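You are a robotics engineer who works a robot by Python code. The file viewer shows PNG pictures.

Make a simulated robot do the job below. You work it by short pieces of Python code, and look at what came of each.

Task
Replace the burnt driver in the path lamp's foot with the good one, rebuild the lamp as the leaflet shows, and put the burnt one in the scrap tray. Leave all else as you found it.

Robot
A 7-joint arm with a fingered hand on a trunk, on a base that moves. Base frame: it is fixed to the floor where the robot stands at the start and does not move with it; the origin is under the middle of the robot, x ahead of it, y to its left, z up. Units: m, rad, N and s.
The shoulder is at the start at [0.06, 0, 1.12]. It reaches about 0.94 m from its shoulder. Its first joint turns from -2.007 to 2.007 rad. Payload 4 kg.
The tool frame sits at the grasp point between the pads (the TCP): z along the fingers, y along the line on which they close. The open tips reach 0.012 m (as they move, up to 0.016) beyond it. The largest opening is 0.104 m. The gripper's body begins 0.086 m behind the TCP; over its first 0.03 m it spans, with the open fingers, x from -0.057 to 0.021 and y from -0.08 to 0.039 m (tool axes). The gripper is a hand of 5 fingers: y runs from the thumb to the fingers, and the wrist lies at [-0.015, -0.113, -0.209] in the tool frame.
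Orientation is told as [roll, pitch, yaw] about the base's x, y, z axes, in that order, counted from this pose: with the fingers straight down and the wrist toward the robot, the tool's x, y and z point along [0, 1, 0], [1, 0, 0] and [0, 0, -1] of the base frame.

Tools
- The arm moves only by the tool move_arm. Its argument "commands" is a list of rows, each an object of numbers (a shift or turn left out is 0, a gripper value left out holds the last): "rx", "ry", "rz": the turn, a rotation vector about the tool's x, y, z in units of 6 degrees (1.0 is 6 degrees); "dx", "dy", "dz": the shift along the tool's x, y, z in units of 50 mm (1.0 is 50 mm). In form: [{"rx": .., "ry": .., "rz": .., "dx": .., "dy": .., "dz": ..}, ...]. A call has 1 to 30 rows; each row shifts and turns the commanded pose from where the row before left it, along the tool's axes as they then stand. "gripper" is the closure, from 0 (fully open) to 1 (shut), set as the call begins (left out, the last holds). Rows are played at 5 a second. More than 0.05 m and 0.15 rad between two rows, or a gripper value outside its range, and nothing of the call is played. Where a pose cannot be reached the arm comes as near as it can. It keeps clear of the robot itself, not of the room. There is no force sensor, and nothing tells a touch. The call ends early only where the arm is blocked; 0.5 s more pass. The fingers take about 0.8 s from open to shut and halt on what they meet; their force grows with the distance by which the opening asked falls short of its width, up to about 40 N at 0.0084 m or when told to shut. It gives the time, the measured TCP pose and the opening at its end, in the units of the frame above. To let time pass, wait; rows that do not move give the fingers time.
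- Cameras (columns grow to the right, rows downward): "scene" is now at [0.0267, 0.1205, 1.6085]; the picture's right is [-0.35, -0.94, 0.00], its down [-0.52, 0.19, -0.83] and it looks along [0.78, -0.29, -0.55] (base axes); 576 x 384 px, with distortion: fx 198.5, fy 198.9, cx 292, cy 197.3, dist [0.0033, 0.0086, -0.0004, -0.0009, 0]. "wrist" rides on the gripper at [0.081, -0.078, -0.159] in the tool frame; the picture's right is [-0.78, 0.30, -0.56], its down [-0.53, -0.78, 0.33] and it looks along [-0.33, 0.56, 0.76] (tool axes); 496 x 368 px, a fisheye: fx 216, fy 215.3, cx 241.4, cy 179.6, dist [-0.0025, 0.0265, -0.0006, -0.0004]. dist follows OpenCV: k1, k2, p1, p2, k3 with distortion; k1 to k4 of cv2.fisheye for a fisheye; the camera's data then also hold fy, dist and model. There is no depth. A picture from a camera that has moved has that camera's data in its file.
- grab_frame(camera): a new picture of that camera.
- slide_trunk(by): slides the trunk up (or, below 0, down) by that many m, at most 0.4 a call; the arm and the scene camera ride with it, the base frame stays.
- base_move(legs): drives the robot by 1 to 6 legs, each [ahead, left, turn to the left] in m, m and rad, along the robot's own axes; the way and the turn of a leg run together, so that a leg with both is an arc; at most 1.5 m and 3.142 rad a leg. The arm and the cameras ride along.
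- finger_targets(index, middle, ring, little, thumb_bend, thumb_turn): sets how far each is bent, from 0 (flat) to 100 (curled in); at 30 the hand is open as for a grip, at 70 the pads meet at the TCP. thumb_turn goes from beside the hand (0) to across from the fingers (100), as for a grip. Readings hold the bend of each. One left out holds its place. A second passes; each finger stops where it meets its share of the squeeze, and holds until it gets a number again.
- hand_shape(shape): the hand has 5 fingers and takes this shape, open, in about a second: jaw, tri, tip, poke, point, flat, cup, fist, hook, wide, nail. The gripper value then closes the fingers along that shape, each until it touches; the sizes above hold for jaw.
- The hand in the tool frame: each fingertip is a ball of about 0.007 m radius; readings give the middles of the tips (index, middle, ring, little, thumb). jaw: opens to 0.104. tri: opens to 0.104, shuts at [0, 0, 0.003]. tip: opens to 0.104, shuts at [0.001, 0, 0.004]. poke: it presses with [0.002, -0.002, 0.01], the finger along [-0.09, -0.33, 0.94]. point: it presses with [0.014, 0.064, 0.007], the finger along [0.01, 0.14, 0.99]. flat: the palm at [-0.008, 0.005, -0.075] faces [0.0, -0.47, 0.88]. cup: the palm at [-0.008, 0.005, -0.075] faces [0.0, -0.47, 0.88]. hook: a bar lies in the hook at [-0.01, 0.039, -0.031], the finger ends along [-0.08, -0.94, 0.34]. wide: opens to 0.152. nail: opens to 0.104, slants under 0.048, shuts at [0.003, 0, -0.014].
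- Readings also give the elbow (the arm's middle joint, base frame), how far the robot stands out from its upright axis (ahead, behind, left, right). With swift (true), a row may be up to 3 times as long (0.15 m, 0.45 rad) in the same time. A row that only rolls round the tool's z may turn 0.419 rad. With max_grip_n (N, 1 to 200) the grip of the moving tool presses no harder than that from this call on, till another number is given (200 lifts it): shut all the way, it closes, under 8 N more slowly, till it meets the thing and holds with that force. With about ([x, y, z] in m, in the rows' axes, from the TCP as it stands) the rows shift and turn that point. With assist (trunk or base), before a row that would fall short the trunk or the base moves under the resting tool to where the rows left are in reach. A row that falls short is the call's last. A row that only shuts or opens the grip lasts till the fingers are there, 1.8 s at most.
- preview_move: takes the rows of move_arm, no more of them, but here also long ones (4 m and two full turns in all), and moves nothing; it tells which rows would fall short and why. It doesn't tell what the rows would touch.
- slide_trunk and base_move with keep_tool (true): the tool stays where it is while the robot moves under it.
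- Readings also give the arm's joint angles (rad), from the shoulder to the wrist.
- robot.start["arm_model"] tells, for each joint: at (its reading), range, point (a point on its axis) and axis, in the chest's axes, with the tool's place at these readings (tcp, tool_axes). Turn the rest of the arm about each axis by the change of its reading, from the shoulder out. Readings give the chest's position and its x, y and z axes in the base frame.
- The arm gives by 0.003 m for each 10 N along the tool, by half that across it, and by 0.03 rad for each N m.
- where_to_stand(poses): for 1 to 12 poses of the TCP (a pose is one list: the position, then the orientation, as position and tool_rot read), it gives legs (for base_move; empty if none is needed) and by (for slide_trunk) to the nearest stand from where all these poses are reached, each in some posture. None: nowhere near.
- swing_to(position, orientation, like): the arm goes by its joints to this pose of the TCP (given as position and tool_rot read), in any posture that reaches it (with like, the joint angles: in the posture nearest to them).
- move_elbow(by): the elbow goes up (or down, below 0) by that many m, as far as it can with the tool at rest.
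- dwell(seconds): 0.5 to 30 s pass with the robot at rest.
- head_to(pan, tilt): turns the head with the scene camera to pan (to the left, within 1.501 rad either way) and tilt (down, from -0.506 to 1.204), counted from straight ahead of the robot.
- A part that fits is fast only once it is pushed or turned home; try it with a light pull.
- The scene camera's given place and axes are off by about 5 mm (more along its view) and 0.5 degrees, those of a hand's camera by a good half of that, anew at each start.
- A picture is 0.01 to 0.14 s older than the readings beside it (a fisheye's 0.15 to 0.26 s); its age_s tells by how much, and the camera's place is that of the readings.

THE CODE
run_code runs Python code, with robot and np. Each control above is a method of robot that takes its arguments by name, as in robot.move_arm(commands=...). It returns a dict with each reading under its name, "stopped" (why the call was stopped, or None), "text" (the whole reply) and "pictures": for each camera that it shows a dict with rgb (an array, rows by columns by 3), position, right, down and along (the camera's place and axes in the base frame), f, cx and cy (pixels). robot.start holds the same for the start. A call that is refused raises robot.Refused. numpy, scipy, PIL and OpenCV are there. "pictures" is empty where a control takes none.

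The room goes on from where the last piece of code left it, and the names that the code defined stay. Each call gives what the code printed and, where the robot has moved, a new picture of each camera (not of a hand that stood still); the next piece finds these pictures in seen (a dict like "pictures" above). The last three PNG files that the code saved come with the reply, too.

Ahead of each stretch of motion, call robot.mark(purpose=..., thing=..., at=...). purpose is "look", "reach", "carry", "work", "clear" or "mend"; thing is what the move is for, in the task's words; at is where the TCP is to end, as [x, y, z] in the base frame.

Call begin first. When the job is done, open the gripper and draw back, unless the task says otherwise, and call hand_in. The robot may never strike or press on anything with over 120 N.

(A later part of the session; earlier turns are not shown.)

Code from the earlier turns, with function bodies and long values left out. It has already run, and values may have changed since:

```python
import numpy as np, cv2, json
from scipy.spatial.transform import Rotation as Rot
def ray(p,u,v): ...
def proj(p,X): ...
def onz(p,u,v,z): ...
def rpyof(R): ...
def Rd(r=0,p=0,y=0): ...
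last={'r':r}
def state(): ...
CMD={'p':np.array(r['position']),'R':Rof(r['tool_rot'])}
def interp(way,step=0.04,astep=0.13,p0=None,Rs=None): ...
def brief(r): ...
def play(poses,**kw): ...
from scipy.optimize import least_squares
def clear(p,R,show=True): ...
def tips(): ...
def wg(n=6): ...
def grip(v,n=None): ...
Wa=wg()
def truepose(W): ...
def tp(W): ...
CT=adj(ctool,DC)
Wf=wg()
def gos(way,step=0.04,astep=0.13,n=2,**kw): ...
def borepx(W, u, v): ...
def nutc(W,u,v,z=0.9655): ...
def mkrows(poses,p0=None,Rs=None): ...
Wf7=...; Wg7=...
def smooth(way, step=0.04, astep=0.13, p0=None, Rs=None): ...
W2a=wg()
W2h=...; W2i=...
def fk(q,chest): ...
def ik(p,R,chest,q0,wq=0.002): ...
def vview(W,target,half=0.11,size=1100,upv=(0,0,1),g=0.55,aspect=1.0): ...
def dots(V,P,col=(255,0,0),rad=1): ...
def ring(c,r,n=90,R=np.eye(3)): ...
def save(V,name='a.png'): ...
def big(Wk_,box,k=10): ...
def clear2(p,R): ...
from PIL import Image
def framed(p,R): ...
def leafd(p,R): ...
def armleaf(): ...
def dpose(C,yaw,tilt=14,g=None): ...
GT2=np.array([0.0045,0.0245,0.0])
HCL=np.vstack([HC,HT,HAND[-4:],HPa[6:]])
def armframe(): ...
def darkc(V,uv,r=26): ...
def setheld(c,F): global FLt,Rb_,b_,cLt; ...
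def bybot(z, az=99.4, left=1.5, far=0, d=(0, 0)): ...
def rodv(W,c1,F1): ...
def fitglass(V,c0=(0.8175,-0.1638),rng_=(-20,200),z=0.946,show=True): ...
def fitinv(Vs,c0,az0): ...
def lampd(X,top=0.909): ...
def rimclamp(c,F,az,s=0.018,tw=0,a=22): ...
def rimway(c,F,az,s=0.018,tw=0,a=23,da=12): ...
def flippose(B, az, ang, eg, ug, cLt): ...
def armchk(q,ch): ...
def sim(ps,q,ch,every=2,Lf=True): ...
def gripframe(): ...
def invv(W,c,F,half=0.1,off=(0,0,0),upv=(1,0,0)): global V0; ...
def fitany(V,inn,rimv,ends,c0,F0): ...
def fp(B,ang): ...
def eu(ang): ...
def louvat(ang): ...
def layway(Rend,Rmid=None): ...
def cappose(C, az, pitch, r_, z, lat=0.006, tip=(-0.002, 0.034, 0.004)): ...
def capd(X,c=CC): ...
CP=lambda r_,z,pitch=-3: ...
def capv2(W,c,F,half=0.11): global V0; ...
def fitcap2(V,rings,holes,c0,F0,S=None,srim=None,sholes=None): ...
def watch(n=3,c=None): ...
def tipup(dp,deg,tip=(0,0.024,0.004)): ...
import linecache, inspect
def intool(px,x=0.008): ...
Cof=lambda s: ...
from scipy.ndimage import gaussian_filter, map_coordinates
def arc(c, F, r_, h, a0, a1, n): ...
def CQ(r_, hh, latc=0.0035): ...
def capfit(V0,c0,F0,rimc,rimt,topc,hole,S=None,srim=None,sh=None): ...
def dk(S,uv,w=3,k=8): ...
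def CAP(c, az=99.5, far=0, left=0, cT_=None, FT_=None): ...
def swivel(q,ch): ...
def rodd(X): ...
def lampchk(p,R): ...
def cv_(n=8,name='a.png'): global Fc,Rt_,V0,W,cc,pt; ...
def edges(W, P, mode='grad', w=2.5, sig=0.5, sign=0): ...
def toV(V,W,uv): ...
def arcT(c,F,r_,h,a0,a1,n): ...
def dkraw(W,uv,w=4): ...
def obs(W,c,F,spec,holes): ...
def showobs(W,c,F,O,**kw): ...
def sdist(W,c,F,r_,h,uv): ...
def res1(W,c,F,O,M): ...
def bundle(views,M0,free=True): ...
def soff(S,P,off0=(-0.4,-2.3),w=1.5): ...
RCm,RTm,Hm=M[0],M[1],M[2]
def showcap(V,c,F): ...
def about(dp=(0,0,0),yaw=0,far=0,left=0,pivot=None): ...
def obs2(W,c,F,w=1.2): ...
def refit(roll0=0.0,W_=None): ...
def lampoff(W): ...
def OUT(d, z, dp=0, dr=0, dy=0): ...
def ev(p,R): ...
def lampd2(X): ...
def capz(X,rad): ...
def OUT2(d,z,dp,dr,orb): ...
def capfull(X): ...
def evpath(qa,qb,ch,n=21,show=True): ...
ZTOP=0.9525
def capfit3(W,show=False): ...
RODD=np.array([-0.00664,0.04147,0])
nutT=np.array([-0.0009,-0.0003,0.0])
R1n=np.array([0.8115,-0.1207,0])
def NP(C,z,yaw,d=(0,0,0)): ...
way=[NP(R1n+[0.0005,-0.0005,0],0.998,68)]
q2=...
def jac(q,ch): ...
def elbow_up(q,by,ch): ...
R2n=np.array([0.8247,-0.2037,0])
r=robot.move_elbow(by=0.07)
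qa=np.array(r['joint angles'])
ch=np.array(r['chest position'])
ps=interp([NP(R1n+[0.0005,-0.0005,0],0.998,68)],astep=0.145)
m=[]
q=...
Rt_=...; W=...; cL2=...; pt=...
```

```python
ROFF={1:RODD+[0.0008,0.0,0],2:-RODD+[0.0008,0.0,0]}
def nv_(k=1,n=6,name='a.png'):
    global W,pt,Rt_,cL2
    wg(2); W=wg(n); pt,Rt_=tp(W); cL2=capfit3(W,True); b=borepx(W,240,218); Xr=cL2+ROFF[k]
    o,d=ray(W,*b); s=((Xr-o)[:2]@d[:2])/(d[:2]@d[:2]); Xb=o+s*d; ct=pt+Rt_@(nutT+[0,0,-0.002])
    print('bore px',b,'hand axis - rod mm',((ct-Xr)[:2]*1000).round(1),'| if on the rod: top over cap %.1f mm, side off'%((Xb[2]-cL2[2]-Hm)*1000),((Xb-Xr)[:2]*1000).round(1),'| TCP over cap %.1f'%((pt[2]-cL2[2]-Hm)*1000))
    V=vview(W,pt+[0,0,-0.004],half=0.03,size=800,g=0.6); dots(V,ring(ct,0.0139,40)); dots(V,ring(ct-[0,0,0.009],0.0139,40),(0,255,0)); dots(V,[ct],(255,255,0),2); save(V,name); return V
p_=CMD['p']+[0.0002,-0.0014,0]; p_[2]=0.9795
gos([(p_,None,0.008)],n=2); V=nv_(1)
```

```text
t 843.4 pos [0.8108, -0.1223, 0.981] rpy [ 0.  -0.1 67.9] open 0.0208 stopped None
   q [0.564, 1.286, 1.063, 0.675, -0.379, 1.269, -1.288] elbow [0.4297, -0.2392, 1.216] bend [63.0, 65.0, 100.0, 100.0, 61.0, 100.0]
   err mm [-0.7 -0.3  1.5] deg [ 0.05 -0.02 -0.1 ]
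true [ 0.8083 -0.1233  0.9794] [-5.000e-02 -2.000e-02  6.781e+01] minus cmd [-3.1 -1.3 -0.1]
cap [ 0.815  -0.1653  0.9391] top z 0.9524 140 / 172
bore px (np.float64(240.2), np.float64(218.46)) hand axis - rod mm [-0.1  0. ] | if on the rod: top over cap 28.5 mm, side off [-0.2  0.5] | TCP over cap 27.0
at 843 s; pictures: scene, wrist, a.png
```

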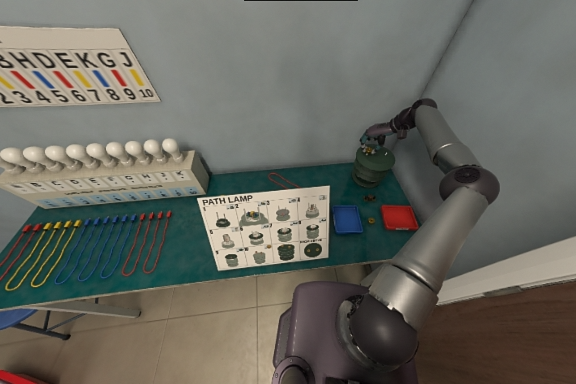

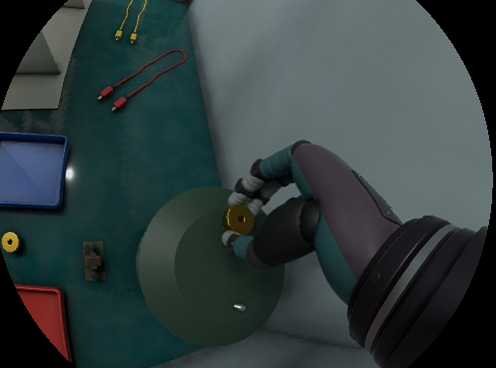

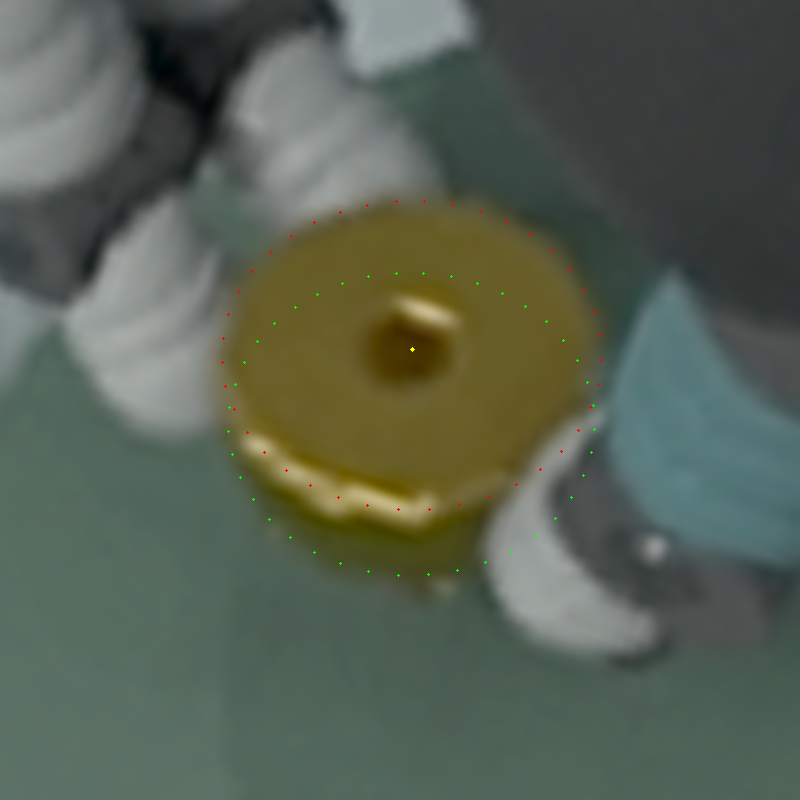

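```python
gos([(CMD['p']+[0.0001,-0.0003,-0.007],None,0.002)],n=2); tips(); V=nv_(1)
```

```text
t 844.6 pos [0.8119, -0.1234, 0.9759] rpy [-0.2 -0.2 67.9] open 0.0185 stopped None
   q [0.562, 1.295, 1.059, 0.668, -0.379, 1.265, -1.297] elbow [0.4342, -0.2378, 1.2131] bend [64.0, 64.0, 100.0, 100.0, 62.0, 100.0]
   err mm [ 0.3 -1.1  3.4] deg [ 0.09 -0.22 -0.1 ]
tips [[0.008, 0.0161, 0.0037], [-0.0108, 0.0154, 0.0027], [-0.0249, -0.0041, -0.0654], [-0.0374, -0.0047, -0.0709], [-0.0008, -0.0199, 0.002]] open 0.0185
true [ 0.8091 -0.1232  0.9753] [-0.07 -0.1  67.89] minus cmd [-2.5 -0.9  2.8]
cap [ 0.8156 -0.1642  0.9398] top z 0.9531 145 / 173
bore px (np.float64(241.03), np.float64(218.79)) hand axis - rod mm [ 0.1 -1.1] | if on the rod: top over cap 24.4 mm, side off [ 0.4 -1. ] | TCP over cap 22.3
at 845 s; pictures: scene, wrist, a.png
```

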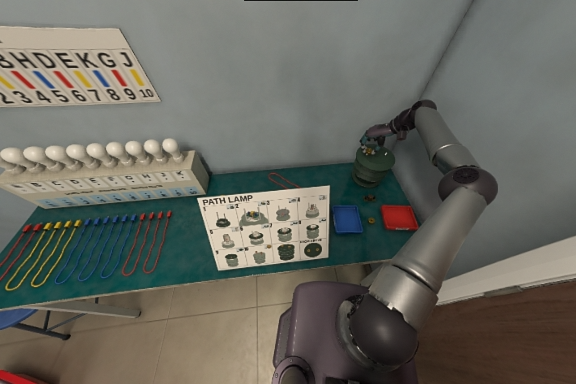

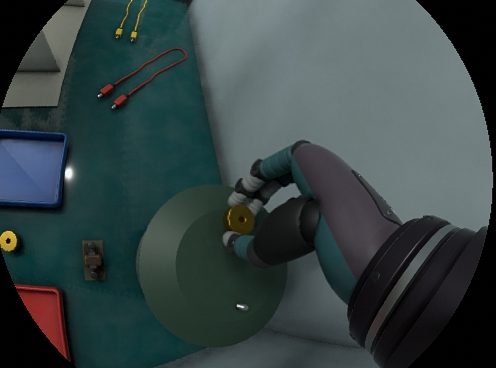

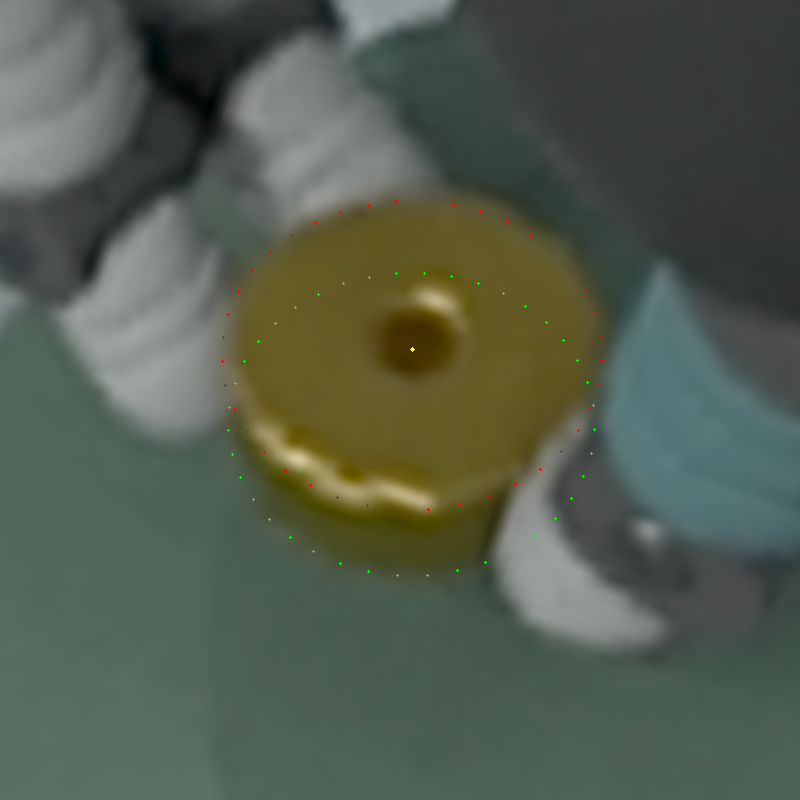

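```python
p0=CMD['p'].copy(); d=np.array([-0.0003,0.0012,0])
gos([(p0+[0,0,0.0028]+0.3*d,None,0.003),(p0+[0,0,0.0028]+d,None,0.002),(p0+d,None,0.0015)],n=2); tips(); V=nv_(1)
```

```text
t 845.9 pos [0.8103, -0.121, 0.9752] rpy [-0.2 -0.2 67.9] open 0.0187 stopped None
   q [0.564, 1.293, 1.059, 0.675, -0.377, 1.26, -1.295] elbow [0.4283, -0.2378, 1.2129] bend [64.0, 65.0, 100.0, 100.0, 62.0, 100.0]
   err mm [-1.   0.1  2.7] deg [ 0.09 -0.22 -0.1 ]
tips [[0.0079, 0.0145, 0.0044], [-0.0108, 0.0154, 0.0027], [-0.0249, -0.0041, -0.0654], [-0.0374, -0.0047, -0.0709], [0.0007, -0.0204, 0.0029]] open 0.0187
true [ 0.8092 -0.124   0.9748] [-0.17 -0.18 67.77] minus cmd [-2.  -2.9  2.3]
cap [ 0.8161 -0.1657  0.9396] top z 0.9529 128 / 176
bore px (np.float64(240.74), np.float64(218.8)) hand axis - rod mm [-0.3 -0.4] | if on the rod: top over cap 23.4 mm, side off [ 0.1 -0.2] | TCP over cap 21.9
at 846 s; pictures: scene, wrist, a.png
```

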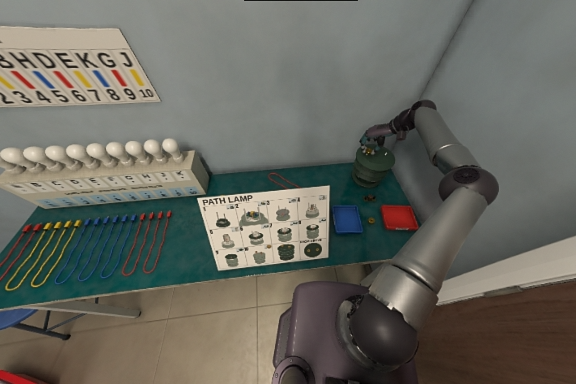

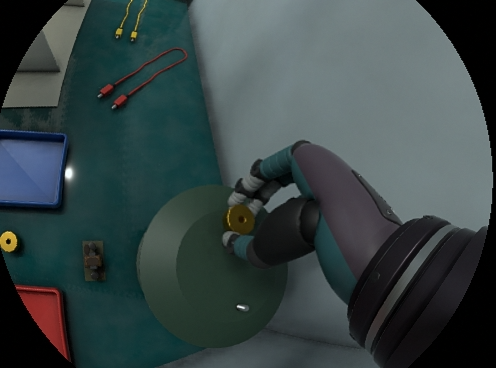

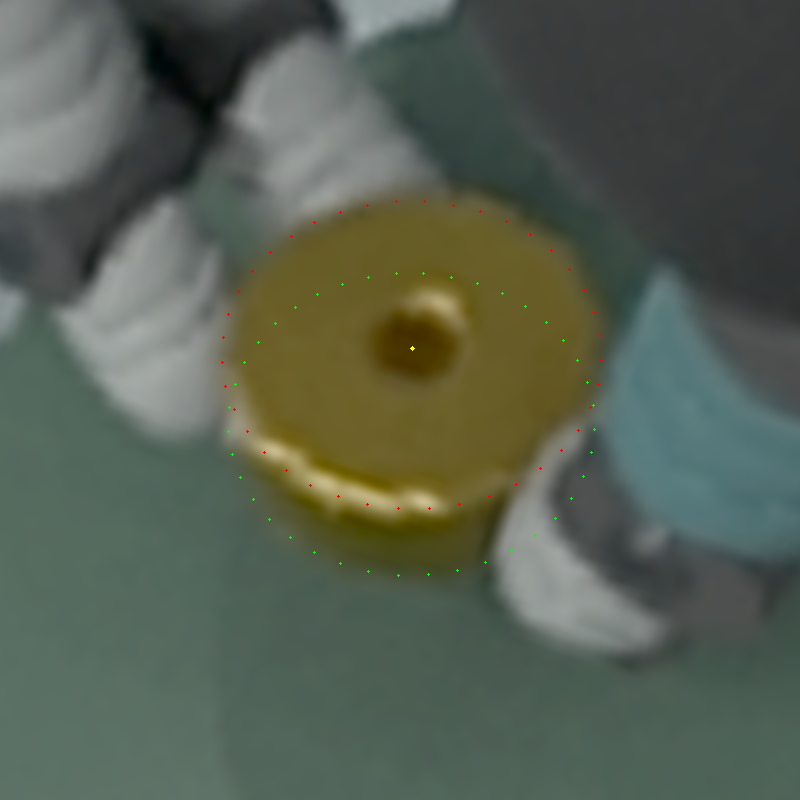

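```python
p0=CMD['p'].copy(); d=np.array([0.0012,0.0001,0])
gos([(p0+[0,0,0.0035]+0.3*d,None,0.004),(p0+[0,0,0.0035]+d,Rd(0,0,70),0.002),(p0+d,Rd(0,0,62),0.0015)],n=2); tips(); V=nv_(1)
```

```text
t 847.4 pos [0.811, -0.1214, 0.9731] rpy [ 0.  -0.1 62.1] open 0.0187 stopped None
   q [0.595, 1.265, 1.038, 0.759, -0.372, 1.161, -1.199] elbow [0.4234, -0.2475, 1.2241] bend [63.0, 64.0, 100.0, 100.0, 62.0, 100.0]
   err mm [-1.5 -0.4  0.6] deg [ 0.1  -0.05  0.11]
tips [[0.0077, 0.0158, 0.0048], [-0.0095, 0.0152, 0.0035], [-0.0249, -0.0041, -0.0654], [-0.0374, -0.0047, -0.0709], [0.0002, -0.0182, 0.0029]] open 0.0187
true [ 0.8117 -0.1204  0.9713] [ 4.000e-02 -1.400e-01  6.207e+01] minus cmd [-0.8  0.6 -1.2]
cap [ 0.8174 -0.1627  0.9387] top z 0.9520 125 / 172
bore px (np.float64(240.44), np.float64(218.71)) hand axis - rod mm [0.8 0.1] | if on the rod: top over cap 22.3 mm, side off [-0.   0.1] | TCP over cap 19.4
at 847 s; pictures: scene, wrist, a.png
```

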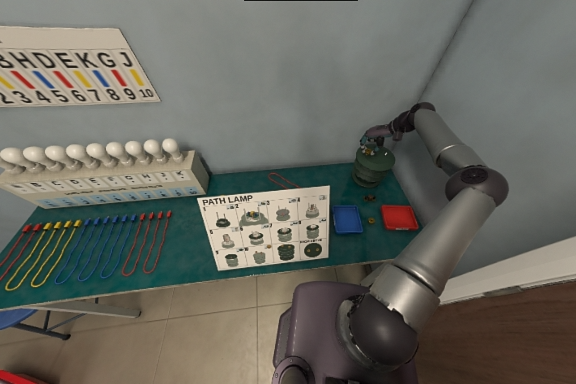

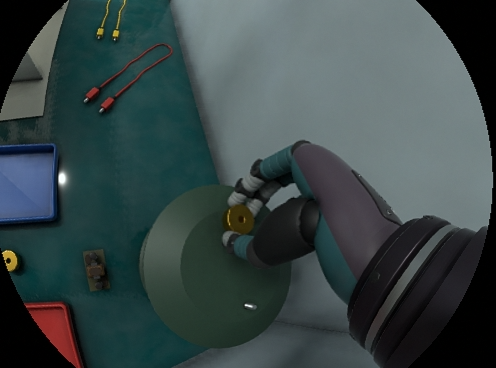

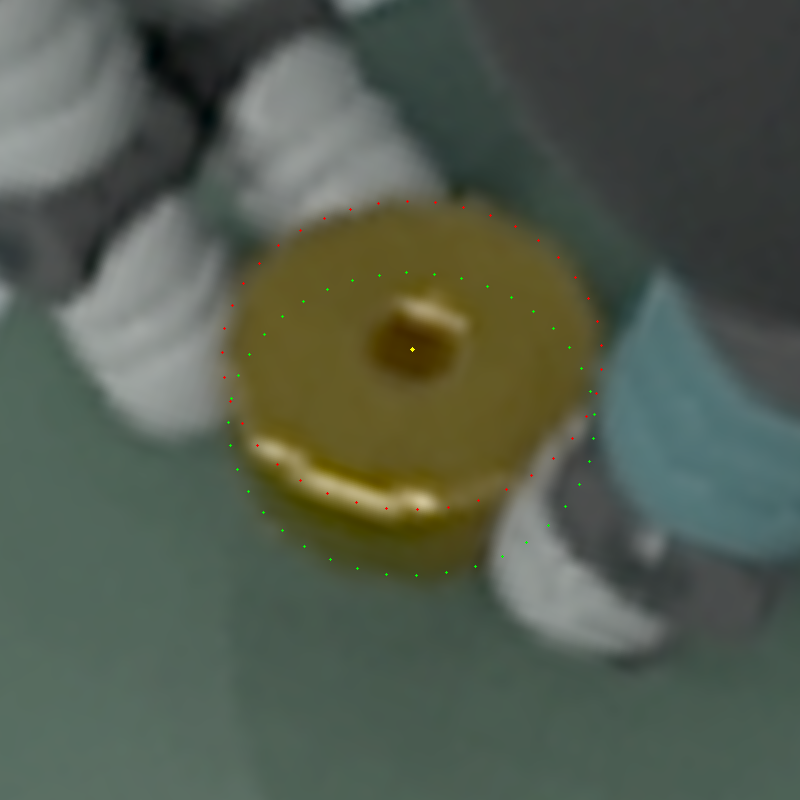

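```python
p0=CMD['p'].copy(); print(p0)
GA=p0.copy(); GA[2]=0.9662
robot.mark(purpose='work',thing='first thumb nut',at=[float(v) for v in GA])
gos([(GA,Rd(0,0,62),0.002)],n=1); V=nv_(1,name='b.png')
C1=GA+Rd(0,0,62)@np.array([-0.0005,-0.0008,0]); print(C1)
def turnN(C,y0,y1,z0,z1,step=0.145,off=(-0.0005,-0.0008,0)):
    n=max(1,int(np.ceil(abs(np.radians(y1-y0))/step))); out=[]
    for i in range(1,n+1):
        R=Rd(0,0,y0+(y1-y0)*i/n); out.append((np.array([C[0],C[1],z0+(z1-z0)*i/n])-R@np.array(off),R))
    return out
ps=turnN(C1,62,-55,0.9662,0.9658); play(ps+[ps[-1]]*2); tips(); V=nv_(1)
```

```text
[ 0.81247792 -0.1209847   0.9725    ]
t 848.5 pos [0.8125, -0.1209, 0.9674] rpy [ 0.  -0.2 62.1] open 0.0187 stopped None
   q [0.593, 1.272, 1.035, 0.763, -0.372, 1.152, -1.204] elbow [0.4237, -0.2453, 1.2217] bend [63.0, 64.0, 100.0, 100.0, 62.0, 100.0]
   err mm [0.  0.1 1.2] deg [ 0.2  -0.11  0.11]
true [ 0.8112 -0.1224  0.9667] [-0.08 -0.12 62.13] minus cmd [-1.3 -1.4  0.5]
cap [ 0.8165 -0.1648  0.9388] top z 0.9521 118 / 169
bore px (np.float64(240.68), np.float64(218.59)) hand axis - rod mm [1.2 0.3] | if on the rod: top over cap 18.4 mm, side off [-0.   0.1] | TCP over cap 14.6
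[ 0.81254381 -0.12192579  0.9662    ]
t 852.1 pos [0.8125, -0.1216, 0.967] rpy [  0.2  -0.1 -55.1] open 0.0192 stopped None
   q [-0.192, 0.922, -0.298, 1.131, -0.431, 0.792, 1.274] elbow [0.4182, -0.0065, 1.3287] bend [64.0, 64.0, 100.0, 100.0, 62.0, 100.0]
   err mm [-0.9  0.7  1.2] deg [ 0.   -0.21 -0.06]
tips [[0.0092, 0.0146, 0.0042], [-0.0099, 0.015, 0.0033], [-0.0249, -0.0041, -0.0654], [-0.0374, -0.0047, -0.0709], [-0.0013, -0.0194, 0.003]] open 0.0192
true [ 0.8128 -0.1198  0.9648] [  0.13  -0.14 -55.08] minus cmd [-0.6  2.5 -1. ]
cap [ 0.8162 -0.1636  0.9394] top z 0.9527 21 / 52
bore px (np.float64(241.54), np.float64(219.23)) hand axis - rod mm [1.5 2.1] | if on the rod: top over cap 11.9 mm, side off [ 0.5 -0.1] | TCP over cap 12.1
at 852 s; pictures: scene, wrist, b.png, a.png
```

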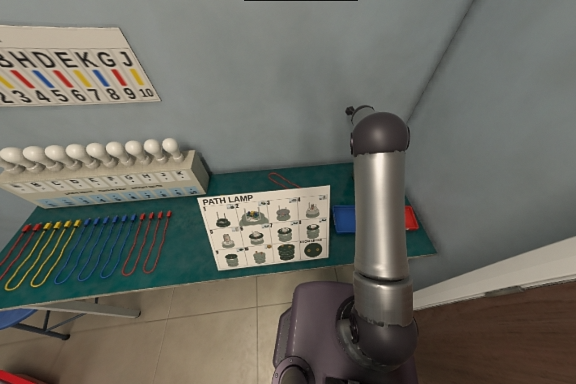

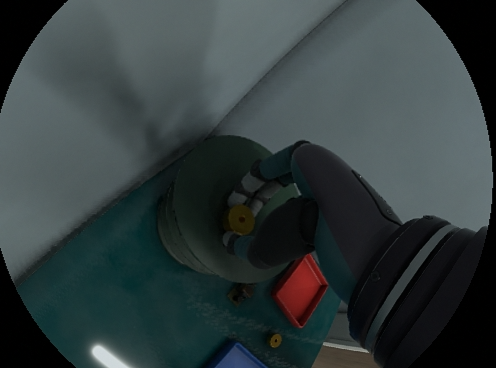

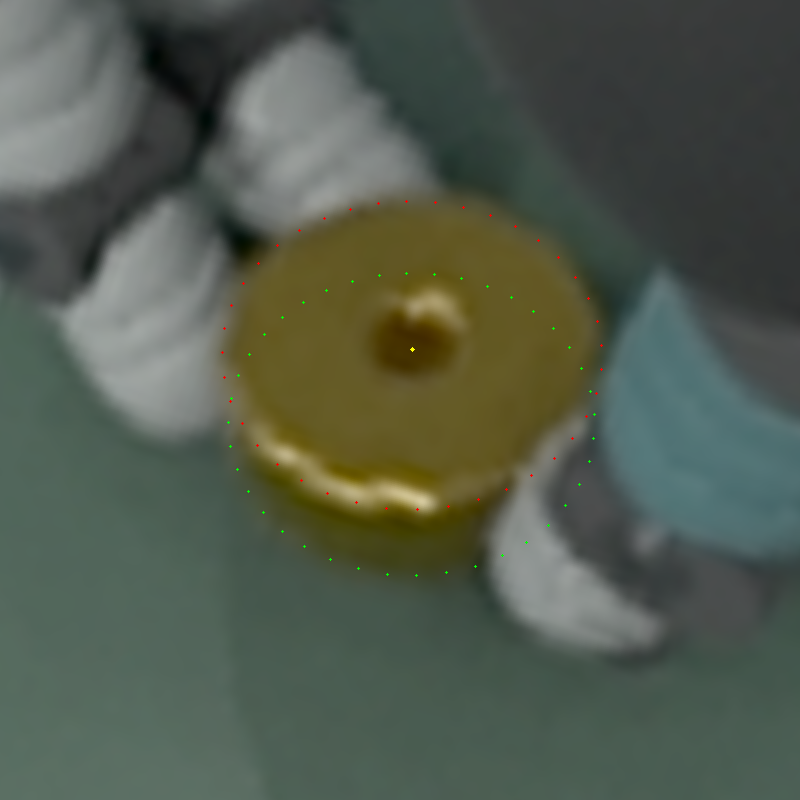

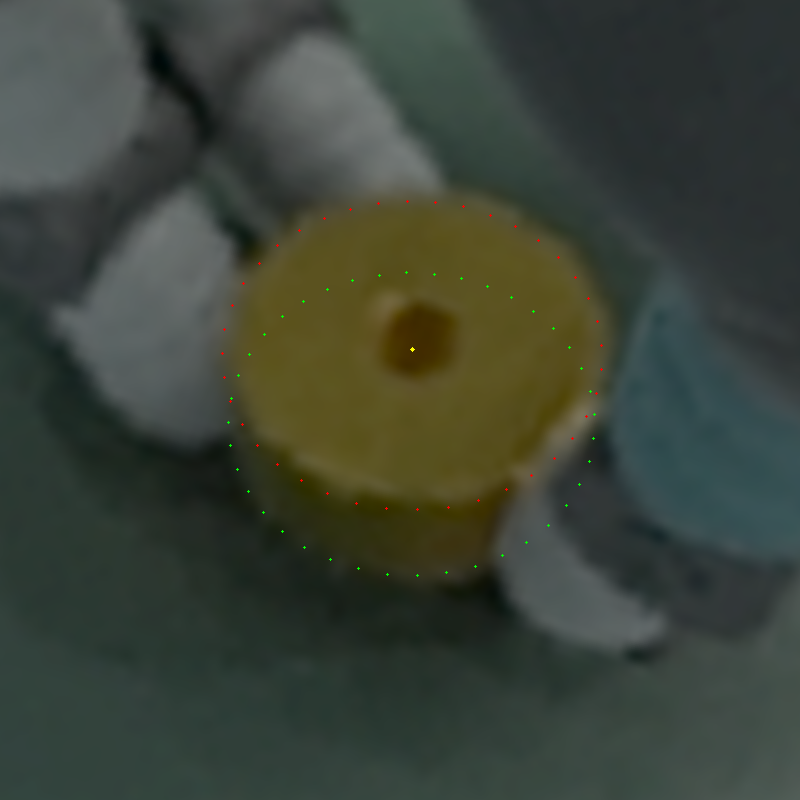

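```python
def capfit3(W,show=False,dbg=None):
    c=np.array([0.8165,-0.1642,ZTOP-Hm]); I=np.eye(3)
    a=W['rgb'].astype(float); Wg=dict(W); Wg['rgb']=255*(np.maximum(a,0.5)/255)**0.5
    for it in range(3):
        O=[]
        for r_,h in ((RCm,0.001),(RTm,Hm)):
            Pp=arcT(c,I,r_,h,0,357,120); uv,q=edges(Wg,Pp,'grad',w=(3.5,2.0,1.3)[it])
            inn=proj(W,arcT(c,I,r_-0.005,h+0.002*(r_>0.07),0,357,120)); col=gaussian_filter(a,(0.8,0.8,0))[np.clip(inn[:,1].round().astype(int),0,367),np.clip(inn[:,0].round().astype(int),0,495)]
            ok=(col[:,1]>col[:,0]*1.10)&(col[:,1]>col[:,2]*1.03)&(col[:,2]>col[:,0]*0.8)&(q>(1.2 if r_>0.07 else 0.7)); O.append((r_,h,uv[ok]))
        so=least_squares(lambda x:np.r_[np.concatenate([sdist(W,x,I,r_,h,uv) for r_,h,uv in O if len(uv)]),0],c,x_scale=0.001,loss='cauchy',f_scale=0.25); c=so.x
    if show: print('cap',c.round(4),'top z %.4f'%(c[2]+Hm),(np.abs(so.fun)<0.4).sum(),'/',len(so.fun))
    if dbg:
        V=vview(W,c,half=0.11,size=900,g=0.4); dots(V,ring(c+[0,0,0.001],RCm,120),(0,0,255)); dots(V,ring(c+[0,0,Hm],RTm,90),(0,0,255))
        for r_,h,uv in O:
            for u,v in toV(V,W,uv): cv2.circle(V['rgb'],(int(u),int(v)),1,(255,0,0),-1)
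        save(V,dbg)
    return c
def nuth(W,k,px=(240,218),dbg=None):
    c=capfit3(W,True,dbg); b=borepx(W,*px); Xr=c+ROFF[k]; o,d=ray(W,*b); s=((Xr-o)[:2]@d[:2])/(d[:2]@d[:2]); Xb=o+s*d
    print('bore',np.round(b,1),'top over cap %.1f'%((Xb[2]-c[2]-Hm)*1000),'side',((Xb-Xr)[:2]*1000).round(1),'TCP over cap %.1f'%((truepose(W)[0][2]-c[2]-Hm)*1000)); return (Xb[2]-c[2]-Hm)*1000
W=wg(16); nuth(W,1,dbg='a.png')
print('as found, tight:'); 
for w in (Wa,Wf): nuth(w,1)
print('just before it came free:')
for w in (Wf7,Wg7): nuth(w,1)
print('right nut before it came free:')
for w in (W2a,W2h,W2i): nuth(w,2)
```

```text
cap [ 0.817  -0.1599  0.9382] top z 0.9515 72 / 119
bore [241.6 219.2] top over cap 18.4 side [ 0.4 -0.1] TCP over cap 13.3
as found, tight:
cap [ 0.8158 -0.1629  0.9399] top z 0.9532 88 / 120
bore [238.1 219.5] top over cap 14.2 side [-0.8 -0.2] TCP over cap 15.4
cap [ 0.8153 -0.1634  0.9403] top z 0.9536 80 / 108
bore [240.2 218.2] top over cap 14.7 side [-0.9  0.1] TCP over cap 10.6
just before it came free:
cap [ 0.8174 -0.1626  0.9392] top z 0.9525 70 / 125
bore [239.1 217.9] top over cap 17.6 side [-0.9  0.2] TCP over cap 15.1
cap [ 0.8168 -0.1648  0.9402] top z 0.9535 125 / 164
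bore [238.7 217.4] top over cap 21.4 side [-0.9  1.8] TCP over cap 21.1
right nut before it came free:
cap [ 0.8169 -0.1631  0.9399] top z 0.9532 132 / 186
bore [238.5 220.7] top over cap 14.4 side [-1.5  0.6] TCP over cap 12.4
cap [ 0.8147 -0.1623  0.9391] top z 0.9524 124 / 186
bore [241.  219.4] top over cap 18.1 side [-1.4  0.6] TCP over cap 13.4
cap [ 0.8159 -0.1667  0.9378] top z 0.9511 141 / 168
bore [240.6 218. ] top over cap 22.0 side [-0.  -0.4] TCP over cap 19.7
at 852 s; pictures: a.png
```

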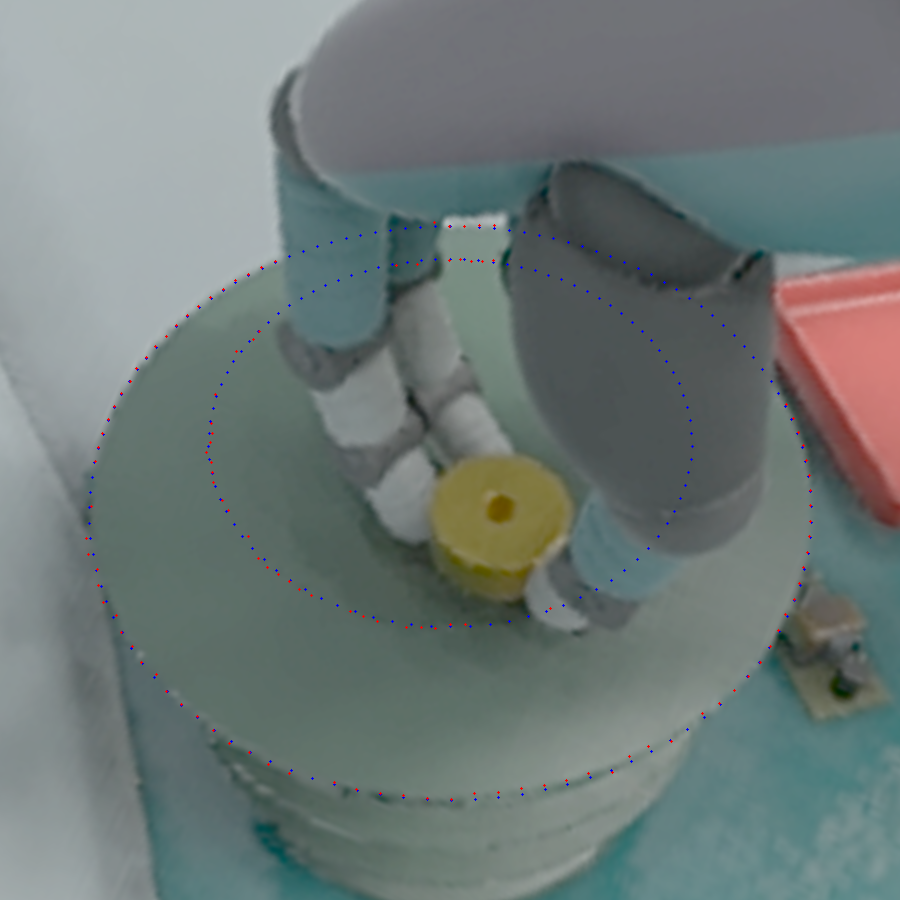

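```python
p0=CMD['p'].copy()
gos([(p0+[0,0,0.0048],None,0.0024)],n=2); tips()
wg(2); W=wg(12); tp(W); nuth(W,1,dbg='a.png')
```

```text
t 852.9 pos [0.8118, -0.1211, 0.968] rpy [ -0.2   0.1 -55.1] open 0.019 stopped None
   q [-0.194, 0.918, -0.298, 1.131, -0.429, 0.798, 1.272] elbow [0.4176, -0.0095, 1.3299] bend [63.0, 64.0, 100.0, 100.0, 62.0, 100.0]
   err mm [-1.6  1.2 -2.6] deg [-0.05  0.17 -0.12]
tips [[0.0098, 0.0159, 0.0042], [-0.0105, 0.0165, 0.0039], [-0.0249, -0.0041, -0.0654], [-0.0374, -0.0047, -0.0709], [-0.0013, -0.0194, 0.003]] open 0.019
true [ 0.8131 -0.1202  0.9681] [ 2.000e-02  2.000e-02 -5.516e+01] minus cmd [-0.3  2.1 -2.5]
cap [ 0.8181 -0.1604  0.9403] top z 0.9536 74 / 114
bore [241.1 219.2] top over cap 19.1 side [-0.2  0. ] TCP over cap 14.5
at 853 s; pictures: scene, wrist, a.png
```

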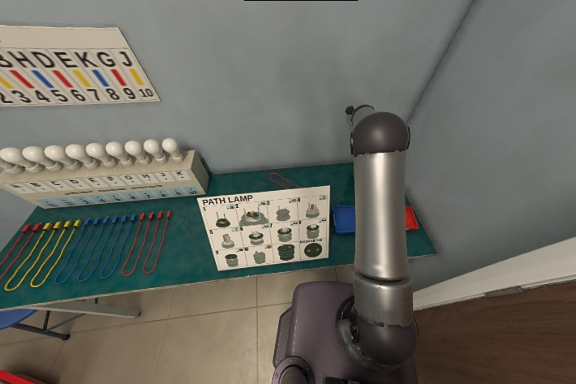

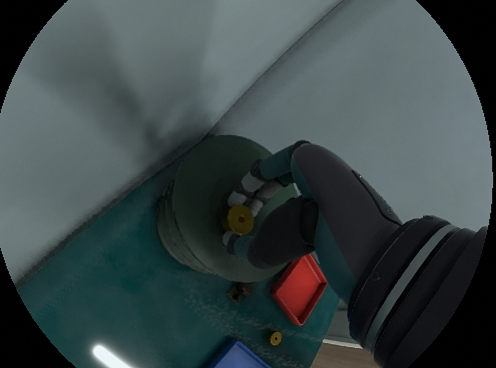

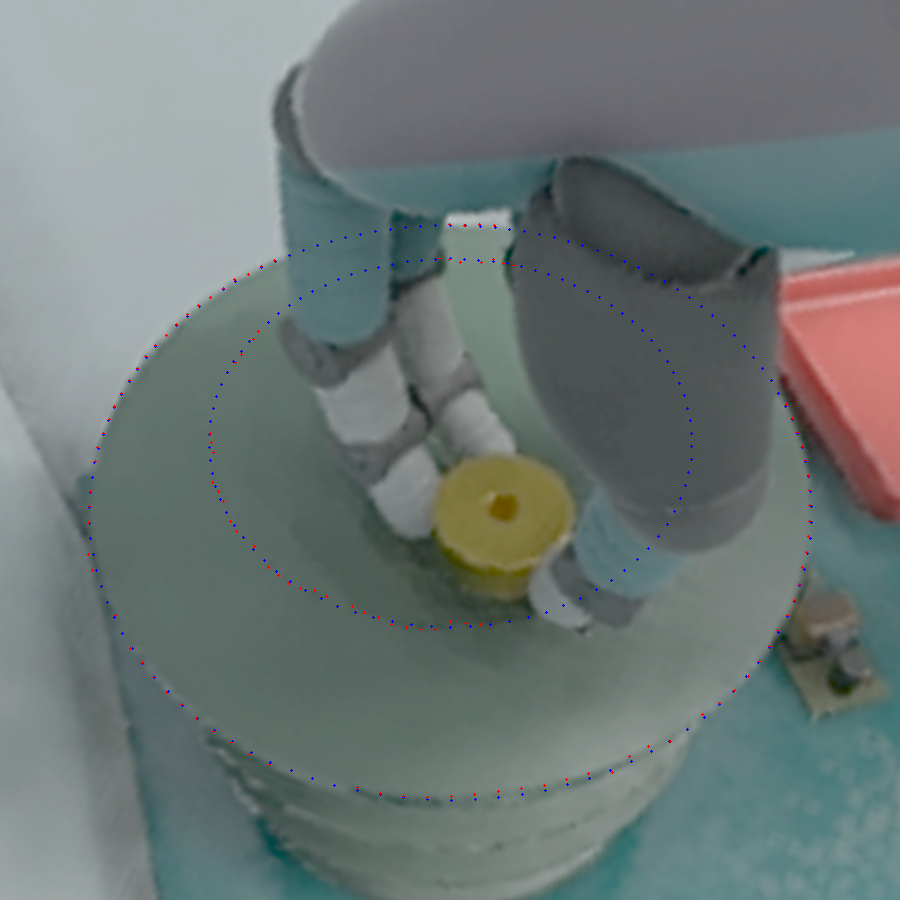

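```python
b=borepx(W,276,338); NB=onz(W,*b,0.813); print(b,NB.round(4))
NB=np.array([0.5560,-0.1685,0.813]) if np.linalg.norm(NB[:2]-[0.556,-0.1685])>0.004 else (NB+[0.556,-0.1685,0.813])/2
p0=CMD['p'].copy(); pr=p0-[0,0,0.0025]; R0=CMD['R']
ps=[(pr,R0)]*3+smooth([(p0+[0,0,0.018],R0,0.012),(p0+[-0.035,-0.004,0.035],Rd(0,0,-45),0.03),((0.68,-0.145,0.985),Rd(0,0,-22)),((0.585,-0.163,0.91),Rd(0,0,0)),((NB[0],NB[1],0.845),Rd(0,0,5),0.03)],p0=pr)
qa=np.array(last['r']['joint angles']); q=qa.copy(); m=[]
for p,R in ps: q,e=ik(p,R,ch,q); s=armchk(q,ch)[0].split(); m.append((float(s[1]),float(s[5]),leafd(p,R),(capfull(p+HCL[:,:3]@R.T)-HCL[:,3]).min()))
print(np.min(m,0).round(3),np.round([x[3] for x in m],3),robot.preview_move(commands=mkrows(ps))['text'][:40])
if np.min(m,0)[:3].min()>0.045:
    robot.mark(purpose='reach',thing='second thumb nut',at=[float(NB[0]),float(NB[1]),0.8126])
    play(ps+[ps[-1]],gripper=0.55); print(armframe())
    wg(2); W=wg(6); pt,Rt_=tp(W); b=borepx(W,*proj(W,NB)[0]); NB2=nutc(W,*b,0.813)[0]; print(b,onz(W,*b,0.813).round(4),NB2.round(4),((NB2-pt)*1000).round(1))
```

```text
(np.float64(275.74), np.float64(338.42)) [ 0.5558 -0.1677  0.813 ]
[ 0.297  0.118  0.083 -0.007] [-0.007 -0.007 -0.007  0.005  0.013  0.017  0.021  0.024  0.027  0.028
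  0.029  0.026  0.02   0.026  0.05   0.076  0.1    0.116  0.128  0.135] every row is in reach
fingertips at the 
t 858.3 pos [0.5531, -0.1676, 0.8481] rpy [  0.1   0.2 -50.2] open 0.047 stopped None
   q [-0.66, 0.949, -0.878, 2.159, -0.82, -0.176, 1.89] elbow [0.3677, 0.1142, 1.3204] bend [52.0, 52.0, 95.0, 96.0, 52.0, 100.0]
   err mm [-2.8  0.5  3.1] deg [  0.12   0.14 -55.19]
(np.float64(0.295), np.float64(0.323))
true [ 0.5527 -0.1662  0.8464] [0.16 0.03 4.92] minus cmd [-3.2  1.9  1.4]
(np.float64(220.92), np.float64(219.39)) [ 0.5575 -0.1687  0.813 ] [ 0.5575 -0.1686  0.813 ] [  4.7  -2.4 -33.4]
at 858 s; pictures: scene, wrist
```

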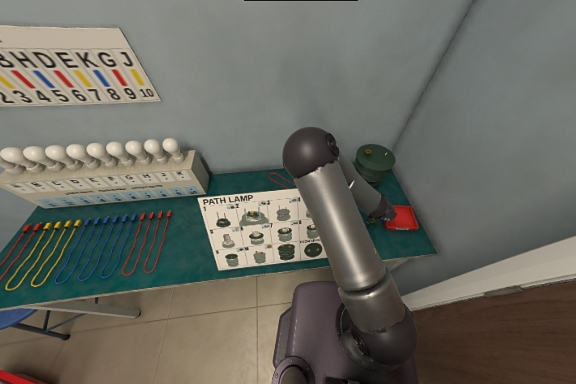

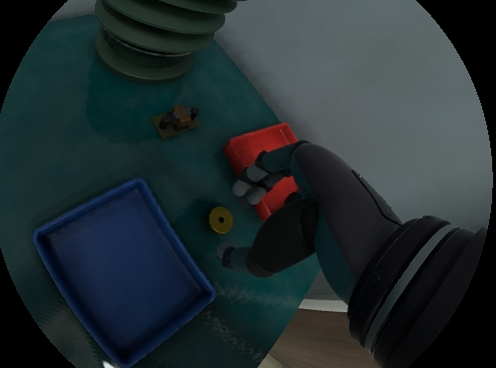

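```python
print(last['r']['text'])
g=robot.grab_frame(camera='wrist'); print(g['text'][:700])
W=wg(2); p_,R_=truepose(W); print(p_,np.degrees(rpyof(R_)),R_.round(2))
p_,R_,pts=fk(np.array(last['r']['joint angles']),last['r']['chest position']); print(p_,np.degrees(rpyof(R_)))
print(len(ps),[round(float(np.degrees(rpyof(R))[2])) for p,R in ps],np.degrees(rpyof(CMD['R'])))
Image.fromarray((255*(W['rgb']/255.)**0.5).astype(np.uint8)).resize((992,736)).save('a.png')
```

```text
time_s: 858.3
position: [0.5531, -0.1676, 0.8481]
tool_rot: [0.001, 0.003, -0.876]
opening: 0.047
shape: tri
bend: [52.0, 52.0, 95.0, 96.0, 52.0, 100.0]
fingertips: [[0.0092, 0.0305, 0.0046], [-0.0084, 0.0307, 0.004], [-0.0254, -0.0068, -0.0567], [-0.0359, -0.0087, -0.0619], [-0.0002, -0.032, 0.0028]]
joint angles: [-0.66, 0.949, -0.878, 2.159, -0.82, -0.176, 1.89]
elbow: [0.3677, 0.1142, 1.3204]
joints allow a turn about the tool's z of: [3.142, -6.283]
trunk travel left (down, up): [-0.698, 0.292]
robot x, y, heading: [0.0871, -0.0598, 0.004]
stands out: [0.517, 0.276, 0.276, 0.276]
chest position: [0.0859, -0.0588, 1.1177]
chest axes: [[1.0, 0.0027, -0.0014], [-0.0027, 1.0, -0.001], [0.0014, 0.001, 1.0]]
head pan, tilt: [0.15, 0.951]
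taken
[ 0.55273786 -0.16619541  0.84640351] [0.16338279 0.03220216 4.9229549 ] [[ 0.77  0.64 -0.  ]
 [ 0.64 -0.77  0.  ]
 [ 0.   -0.   -1.  ]]
[ 0.55277031 -0.16846602  0.84796519] [ 0.18729754 -0.04557314  4.88149499]
20 [0, 0, 0, 0, -2, -9, -16, -23, -30, -37, -44, -39, -31, -24, -17, -10, -4, 1, 3, 5] [0. 0. 5.]
at 858 s; pictures: a.png
```

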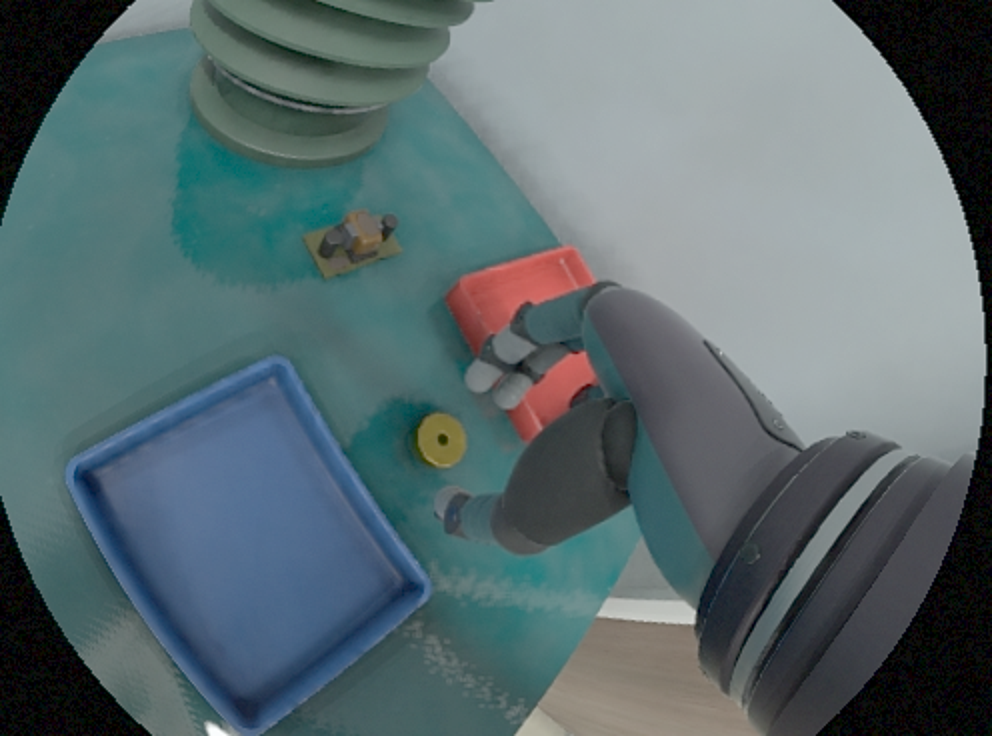

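```python
R0=np.array([[0,1,0],[1,0,0],[0,0,-1.]]); print(np.degrees(rpyof(CMD['R'])),np.degrees(rpyof(state()[1])))
import types
def gn(code):
    s=set(code.co_names)
    for c in code.co_consts:
        if isinstance(c,types.CodeType): s|=gn(c)
    return s
core=['Rd','Rof','rpyof','state','play','go','gos','smooth','interp','mkrows','grip','shape','fing','wg','grab','adj','tp','truepose','camM','proj','ray','onz','vview','fk','ik','armchk','armframe','clear','clear2','framed','leafd','orbit','tcp_for','borepx','nutc','outline','capfit3','nuth','dpose','chk','swivel','capfull','edges','sdist','nv_','turnN','NP','topv']
used=set()
for n in core:
    if n in globals(): used|={x for x in gn(globals()[n].__code__) if x in globals() and not callable(globals()[x]) and not isinstance(globals()[x],types.ModuleType)}
print(sorted(used))
print('back wall on that path',min(clear2(p,R)[0] for p,R in ps))
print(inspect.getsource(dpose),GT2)
qa=np.array(last['r']['joint angles']); print(armchk(qa,ch),leafd(*state()),swivel(qa,ch)[0])
```

```text
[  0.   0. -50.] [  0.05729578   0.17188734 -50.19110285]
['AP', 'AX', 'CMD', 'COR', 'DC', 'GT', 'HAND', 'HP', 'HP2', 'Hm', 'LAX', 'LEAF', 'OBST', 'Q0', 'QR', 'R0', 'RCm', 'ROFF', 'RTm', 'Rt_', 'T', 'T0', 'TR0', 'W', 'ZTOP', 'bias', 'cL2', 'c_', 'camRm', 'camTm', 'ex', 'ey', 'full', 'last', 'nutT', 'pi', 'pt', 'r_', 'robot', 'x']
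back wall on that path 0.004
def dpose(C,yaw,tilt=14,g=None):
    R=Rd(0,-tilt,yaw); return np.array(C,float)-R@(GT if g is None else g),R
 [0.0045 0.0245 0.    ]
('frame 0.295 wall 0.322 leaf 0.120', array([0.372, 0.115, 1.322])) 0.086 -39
at 858 s; pictures: none, as the robot has not moved
```

```python
G=np.array([0.5590,-0.1693,0.8128]); RB=CMD['R'].copy()
ps=smooth([(G+[0,0,0.016],RB,0.012),(G,RB,0.008)]); play(ps+[ps[-1]]); print(armleaf())
wg(2); Wa_=wg(4); pt,Rt_=tp(Wa_); b=borepx(Wa_,239,218); off_=onz(CT,*b,-0.001); print(b,off_.round(4))
if np.hypot(*off_[:2])<0.0035:
    grip(1.0,12); r=robot.dwell(seconds=0.5); last['r']=r; tips()
    wg(2); W=wg(4); pt,Rt_=tp(W); b=borepx(W,239,218); print(b,onz(CT,*b,-0.001).round(4))
    Image.fromarray(np.hstack([big(w,(205,185,275,255),9) for w in (Wa_,W)])).save('b.png')
```

```text
t 859.7 pos [0.5582, -0.17, 0.8137] rpy [ -0.1   0.3 -50. ] open 0.047 stopped None
   q [-0.66, 1.091, -0.869, 2.121, -0.726, -0.25, 1.894] elbow [0.3913, 0.1297, 1.2792] bend [52.0, 52.0, 95.0, 96.0, 52.0, 100.0]
   err mm [-0.8 -0.7  0.9] deg [0.18 0.23 0.04]
0.099
true [ 0.5582 -0.1694  0.8133] [  0.14   0.19 -50.02] minus cmd [-0.8 -0.1  0.5]
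(np.float64(238.19), np.float64(218.73)) [ 0.001 -0.001 -0.001]
t 861.4 pos [0.5583, -0.1701, 0.8132] rpy [ -0.1   0.3 -50. ] open 0.0209 stopped None
   q [-0.658, 1.093, -0.869, 2.119, -0.726, -0.251, 1.894] elbow [0.3913, 0.1297, 1.2792] bend [63.0, 64.0, 97.0, 97.0, 60.0, 100.0]
tips [[0.0098, 0.0165, 0.0038], [-0.0093, 0.0143, 0.0021], [-0.0252, -0.0069, -0.0574], [-0.0361, -0.0085, -0.064], [-0.0007, -0.0199, 0.003]] open 0.0209
tips [[0.0098, 0.0165, 0.0038], [-0.0093, 0.0143, 0.0021], [-0.0247, -0.0073, -0.0618], [-0.0353, -0.0082, -0.0669], [-0.0007, -0.0199, 0.003]] open 0.0201
true [ 0.5583 -0.1695  0.8128] [  0.13   0.19 -50.04] minus cmd [-0.7 -0.2 -0. ]
(np.float64(238.65), np.float64(218.7)) [ 0.0005 -0.0007 -0.001 ]
at 862 s; pictures: scene, wrist, b.png
```

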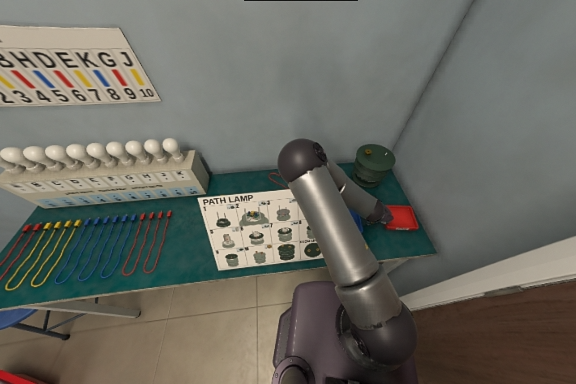

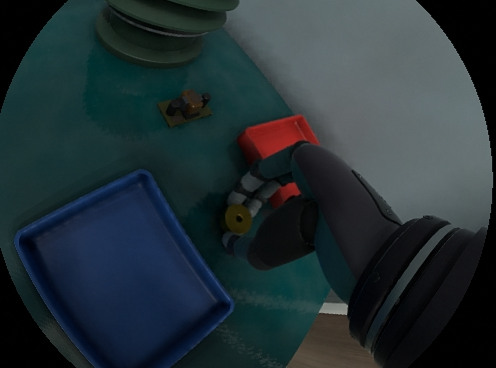

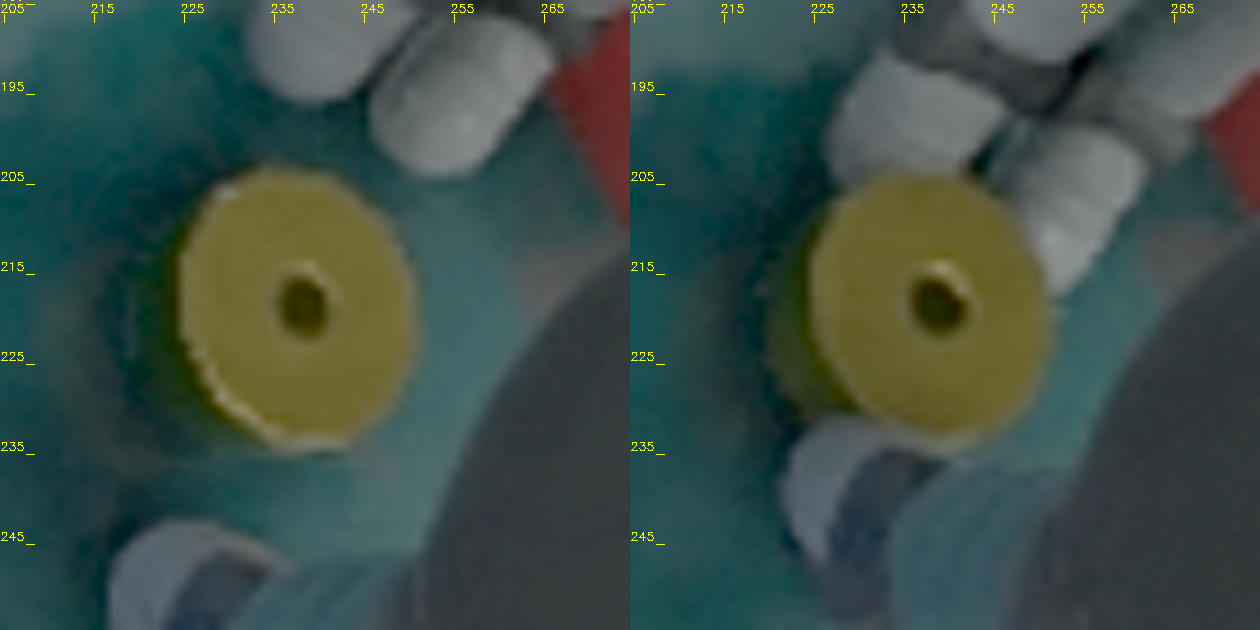

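```python
print('nut 1 sat at',onz(CT,240.44,218.71,-0.0029).round(4),'nut 2 ray',[onz(CT,238.65,218.7,z).round(4) for z in (0,-0.001,-0.002)])
nutT=np.array([0.0,-0.001,0.0])
R2c=np.array([0.8125,-0.1219,0])-2*RODD; print(R2c)
def evps(ps,q=None):
    q=np.array(last['r']['joint angles']) if q is None else q; m=[]; qs=[]
    for p,R in ps:
        q,e=ik(p,R,ch,q); s=armchk(q,ch)[0].split(); qs.append(q); m.append((float(s[1]),float(s[3]),float(s[5]),leafd(p,R),*clear2(p,R),framed(p,R),(capfull(p+HCL[:,:3]@R.T)-HCL[:,3]).min()))
    print(len(ps),'armframe, armwall, armleaf, leaf, back, right, frame, lamp',np.min(m,0).round(3),'max dq',np.abs(np.diff(qs,axis=0)).max().round(2),qs[-1].round(2),swivel(qs[-1],ch)[0]); return np.min(m,0)
way=[(G+[0,0,0.012],RB,0.006),(G+[0.012,0,0.07],Rd(0,0,-42),0.035),((0.655,-0.18,0.975),Rd(0,0,-18)),((0.76,-0.195,1.008),Rd(0,0,12)),NP(R2c,0.998,36)+(0.025,)]
ps=smooth(way); m=evps(ps); print(robot.preview_move(commands=mkrows(ps+[NP(R2c,0.965,38)]))['text'][:40])
```

```text
nut 1 sat at [-0.0002 -0.0007 -0.0029] nut 2 ray [array([ 0.    , -0.0002,  0.    ]), array([ 0.0005, -0.0007, -0.001 ]), array([ 0.0011, -0.0012, -0.002 ])]
[ 0.82578 -0.20484  0.     ]
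15 armframe, armwall, armleaf, leaf, back, right, frame, lamp [0.275 0.069 0.098 0.082 0.042 0.023 0.23  0.019] max dq 0.44 [ 0.1   1.11 -0.69  0.81 -1.87 -1.21  1.74] -35
every row is in reach
fingertips at the
at 862 s; pictures: scene, wrist
```

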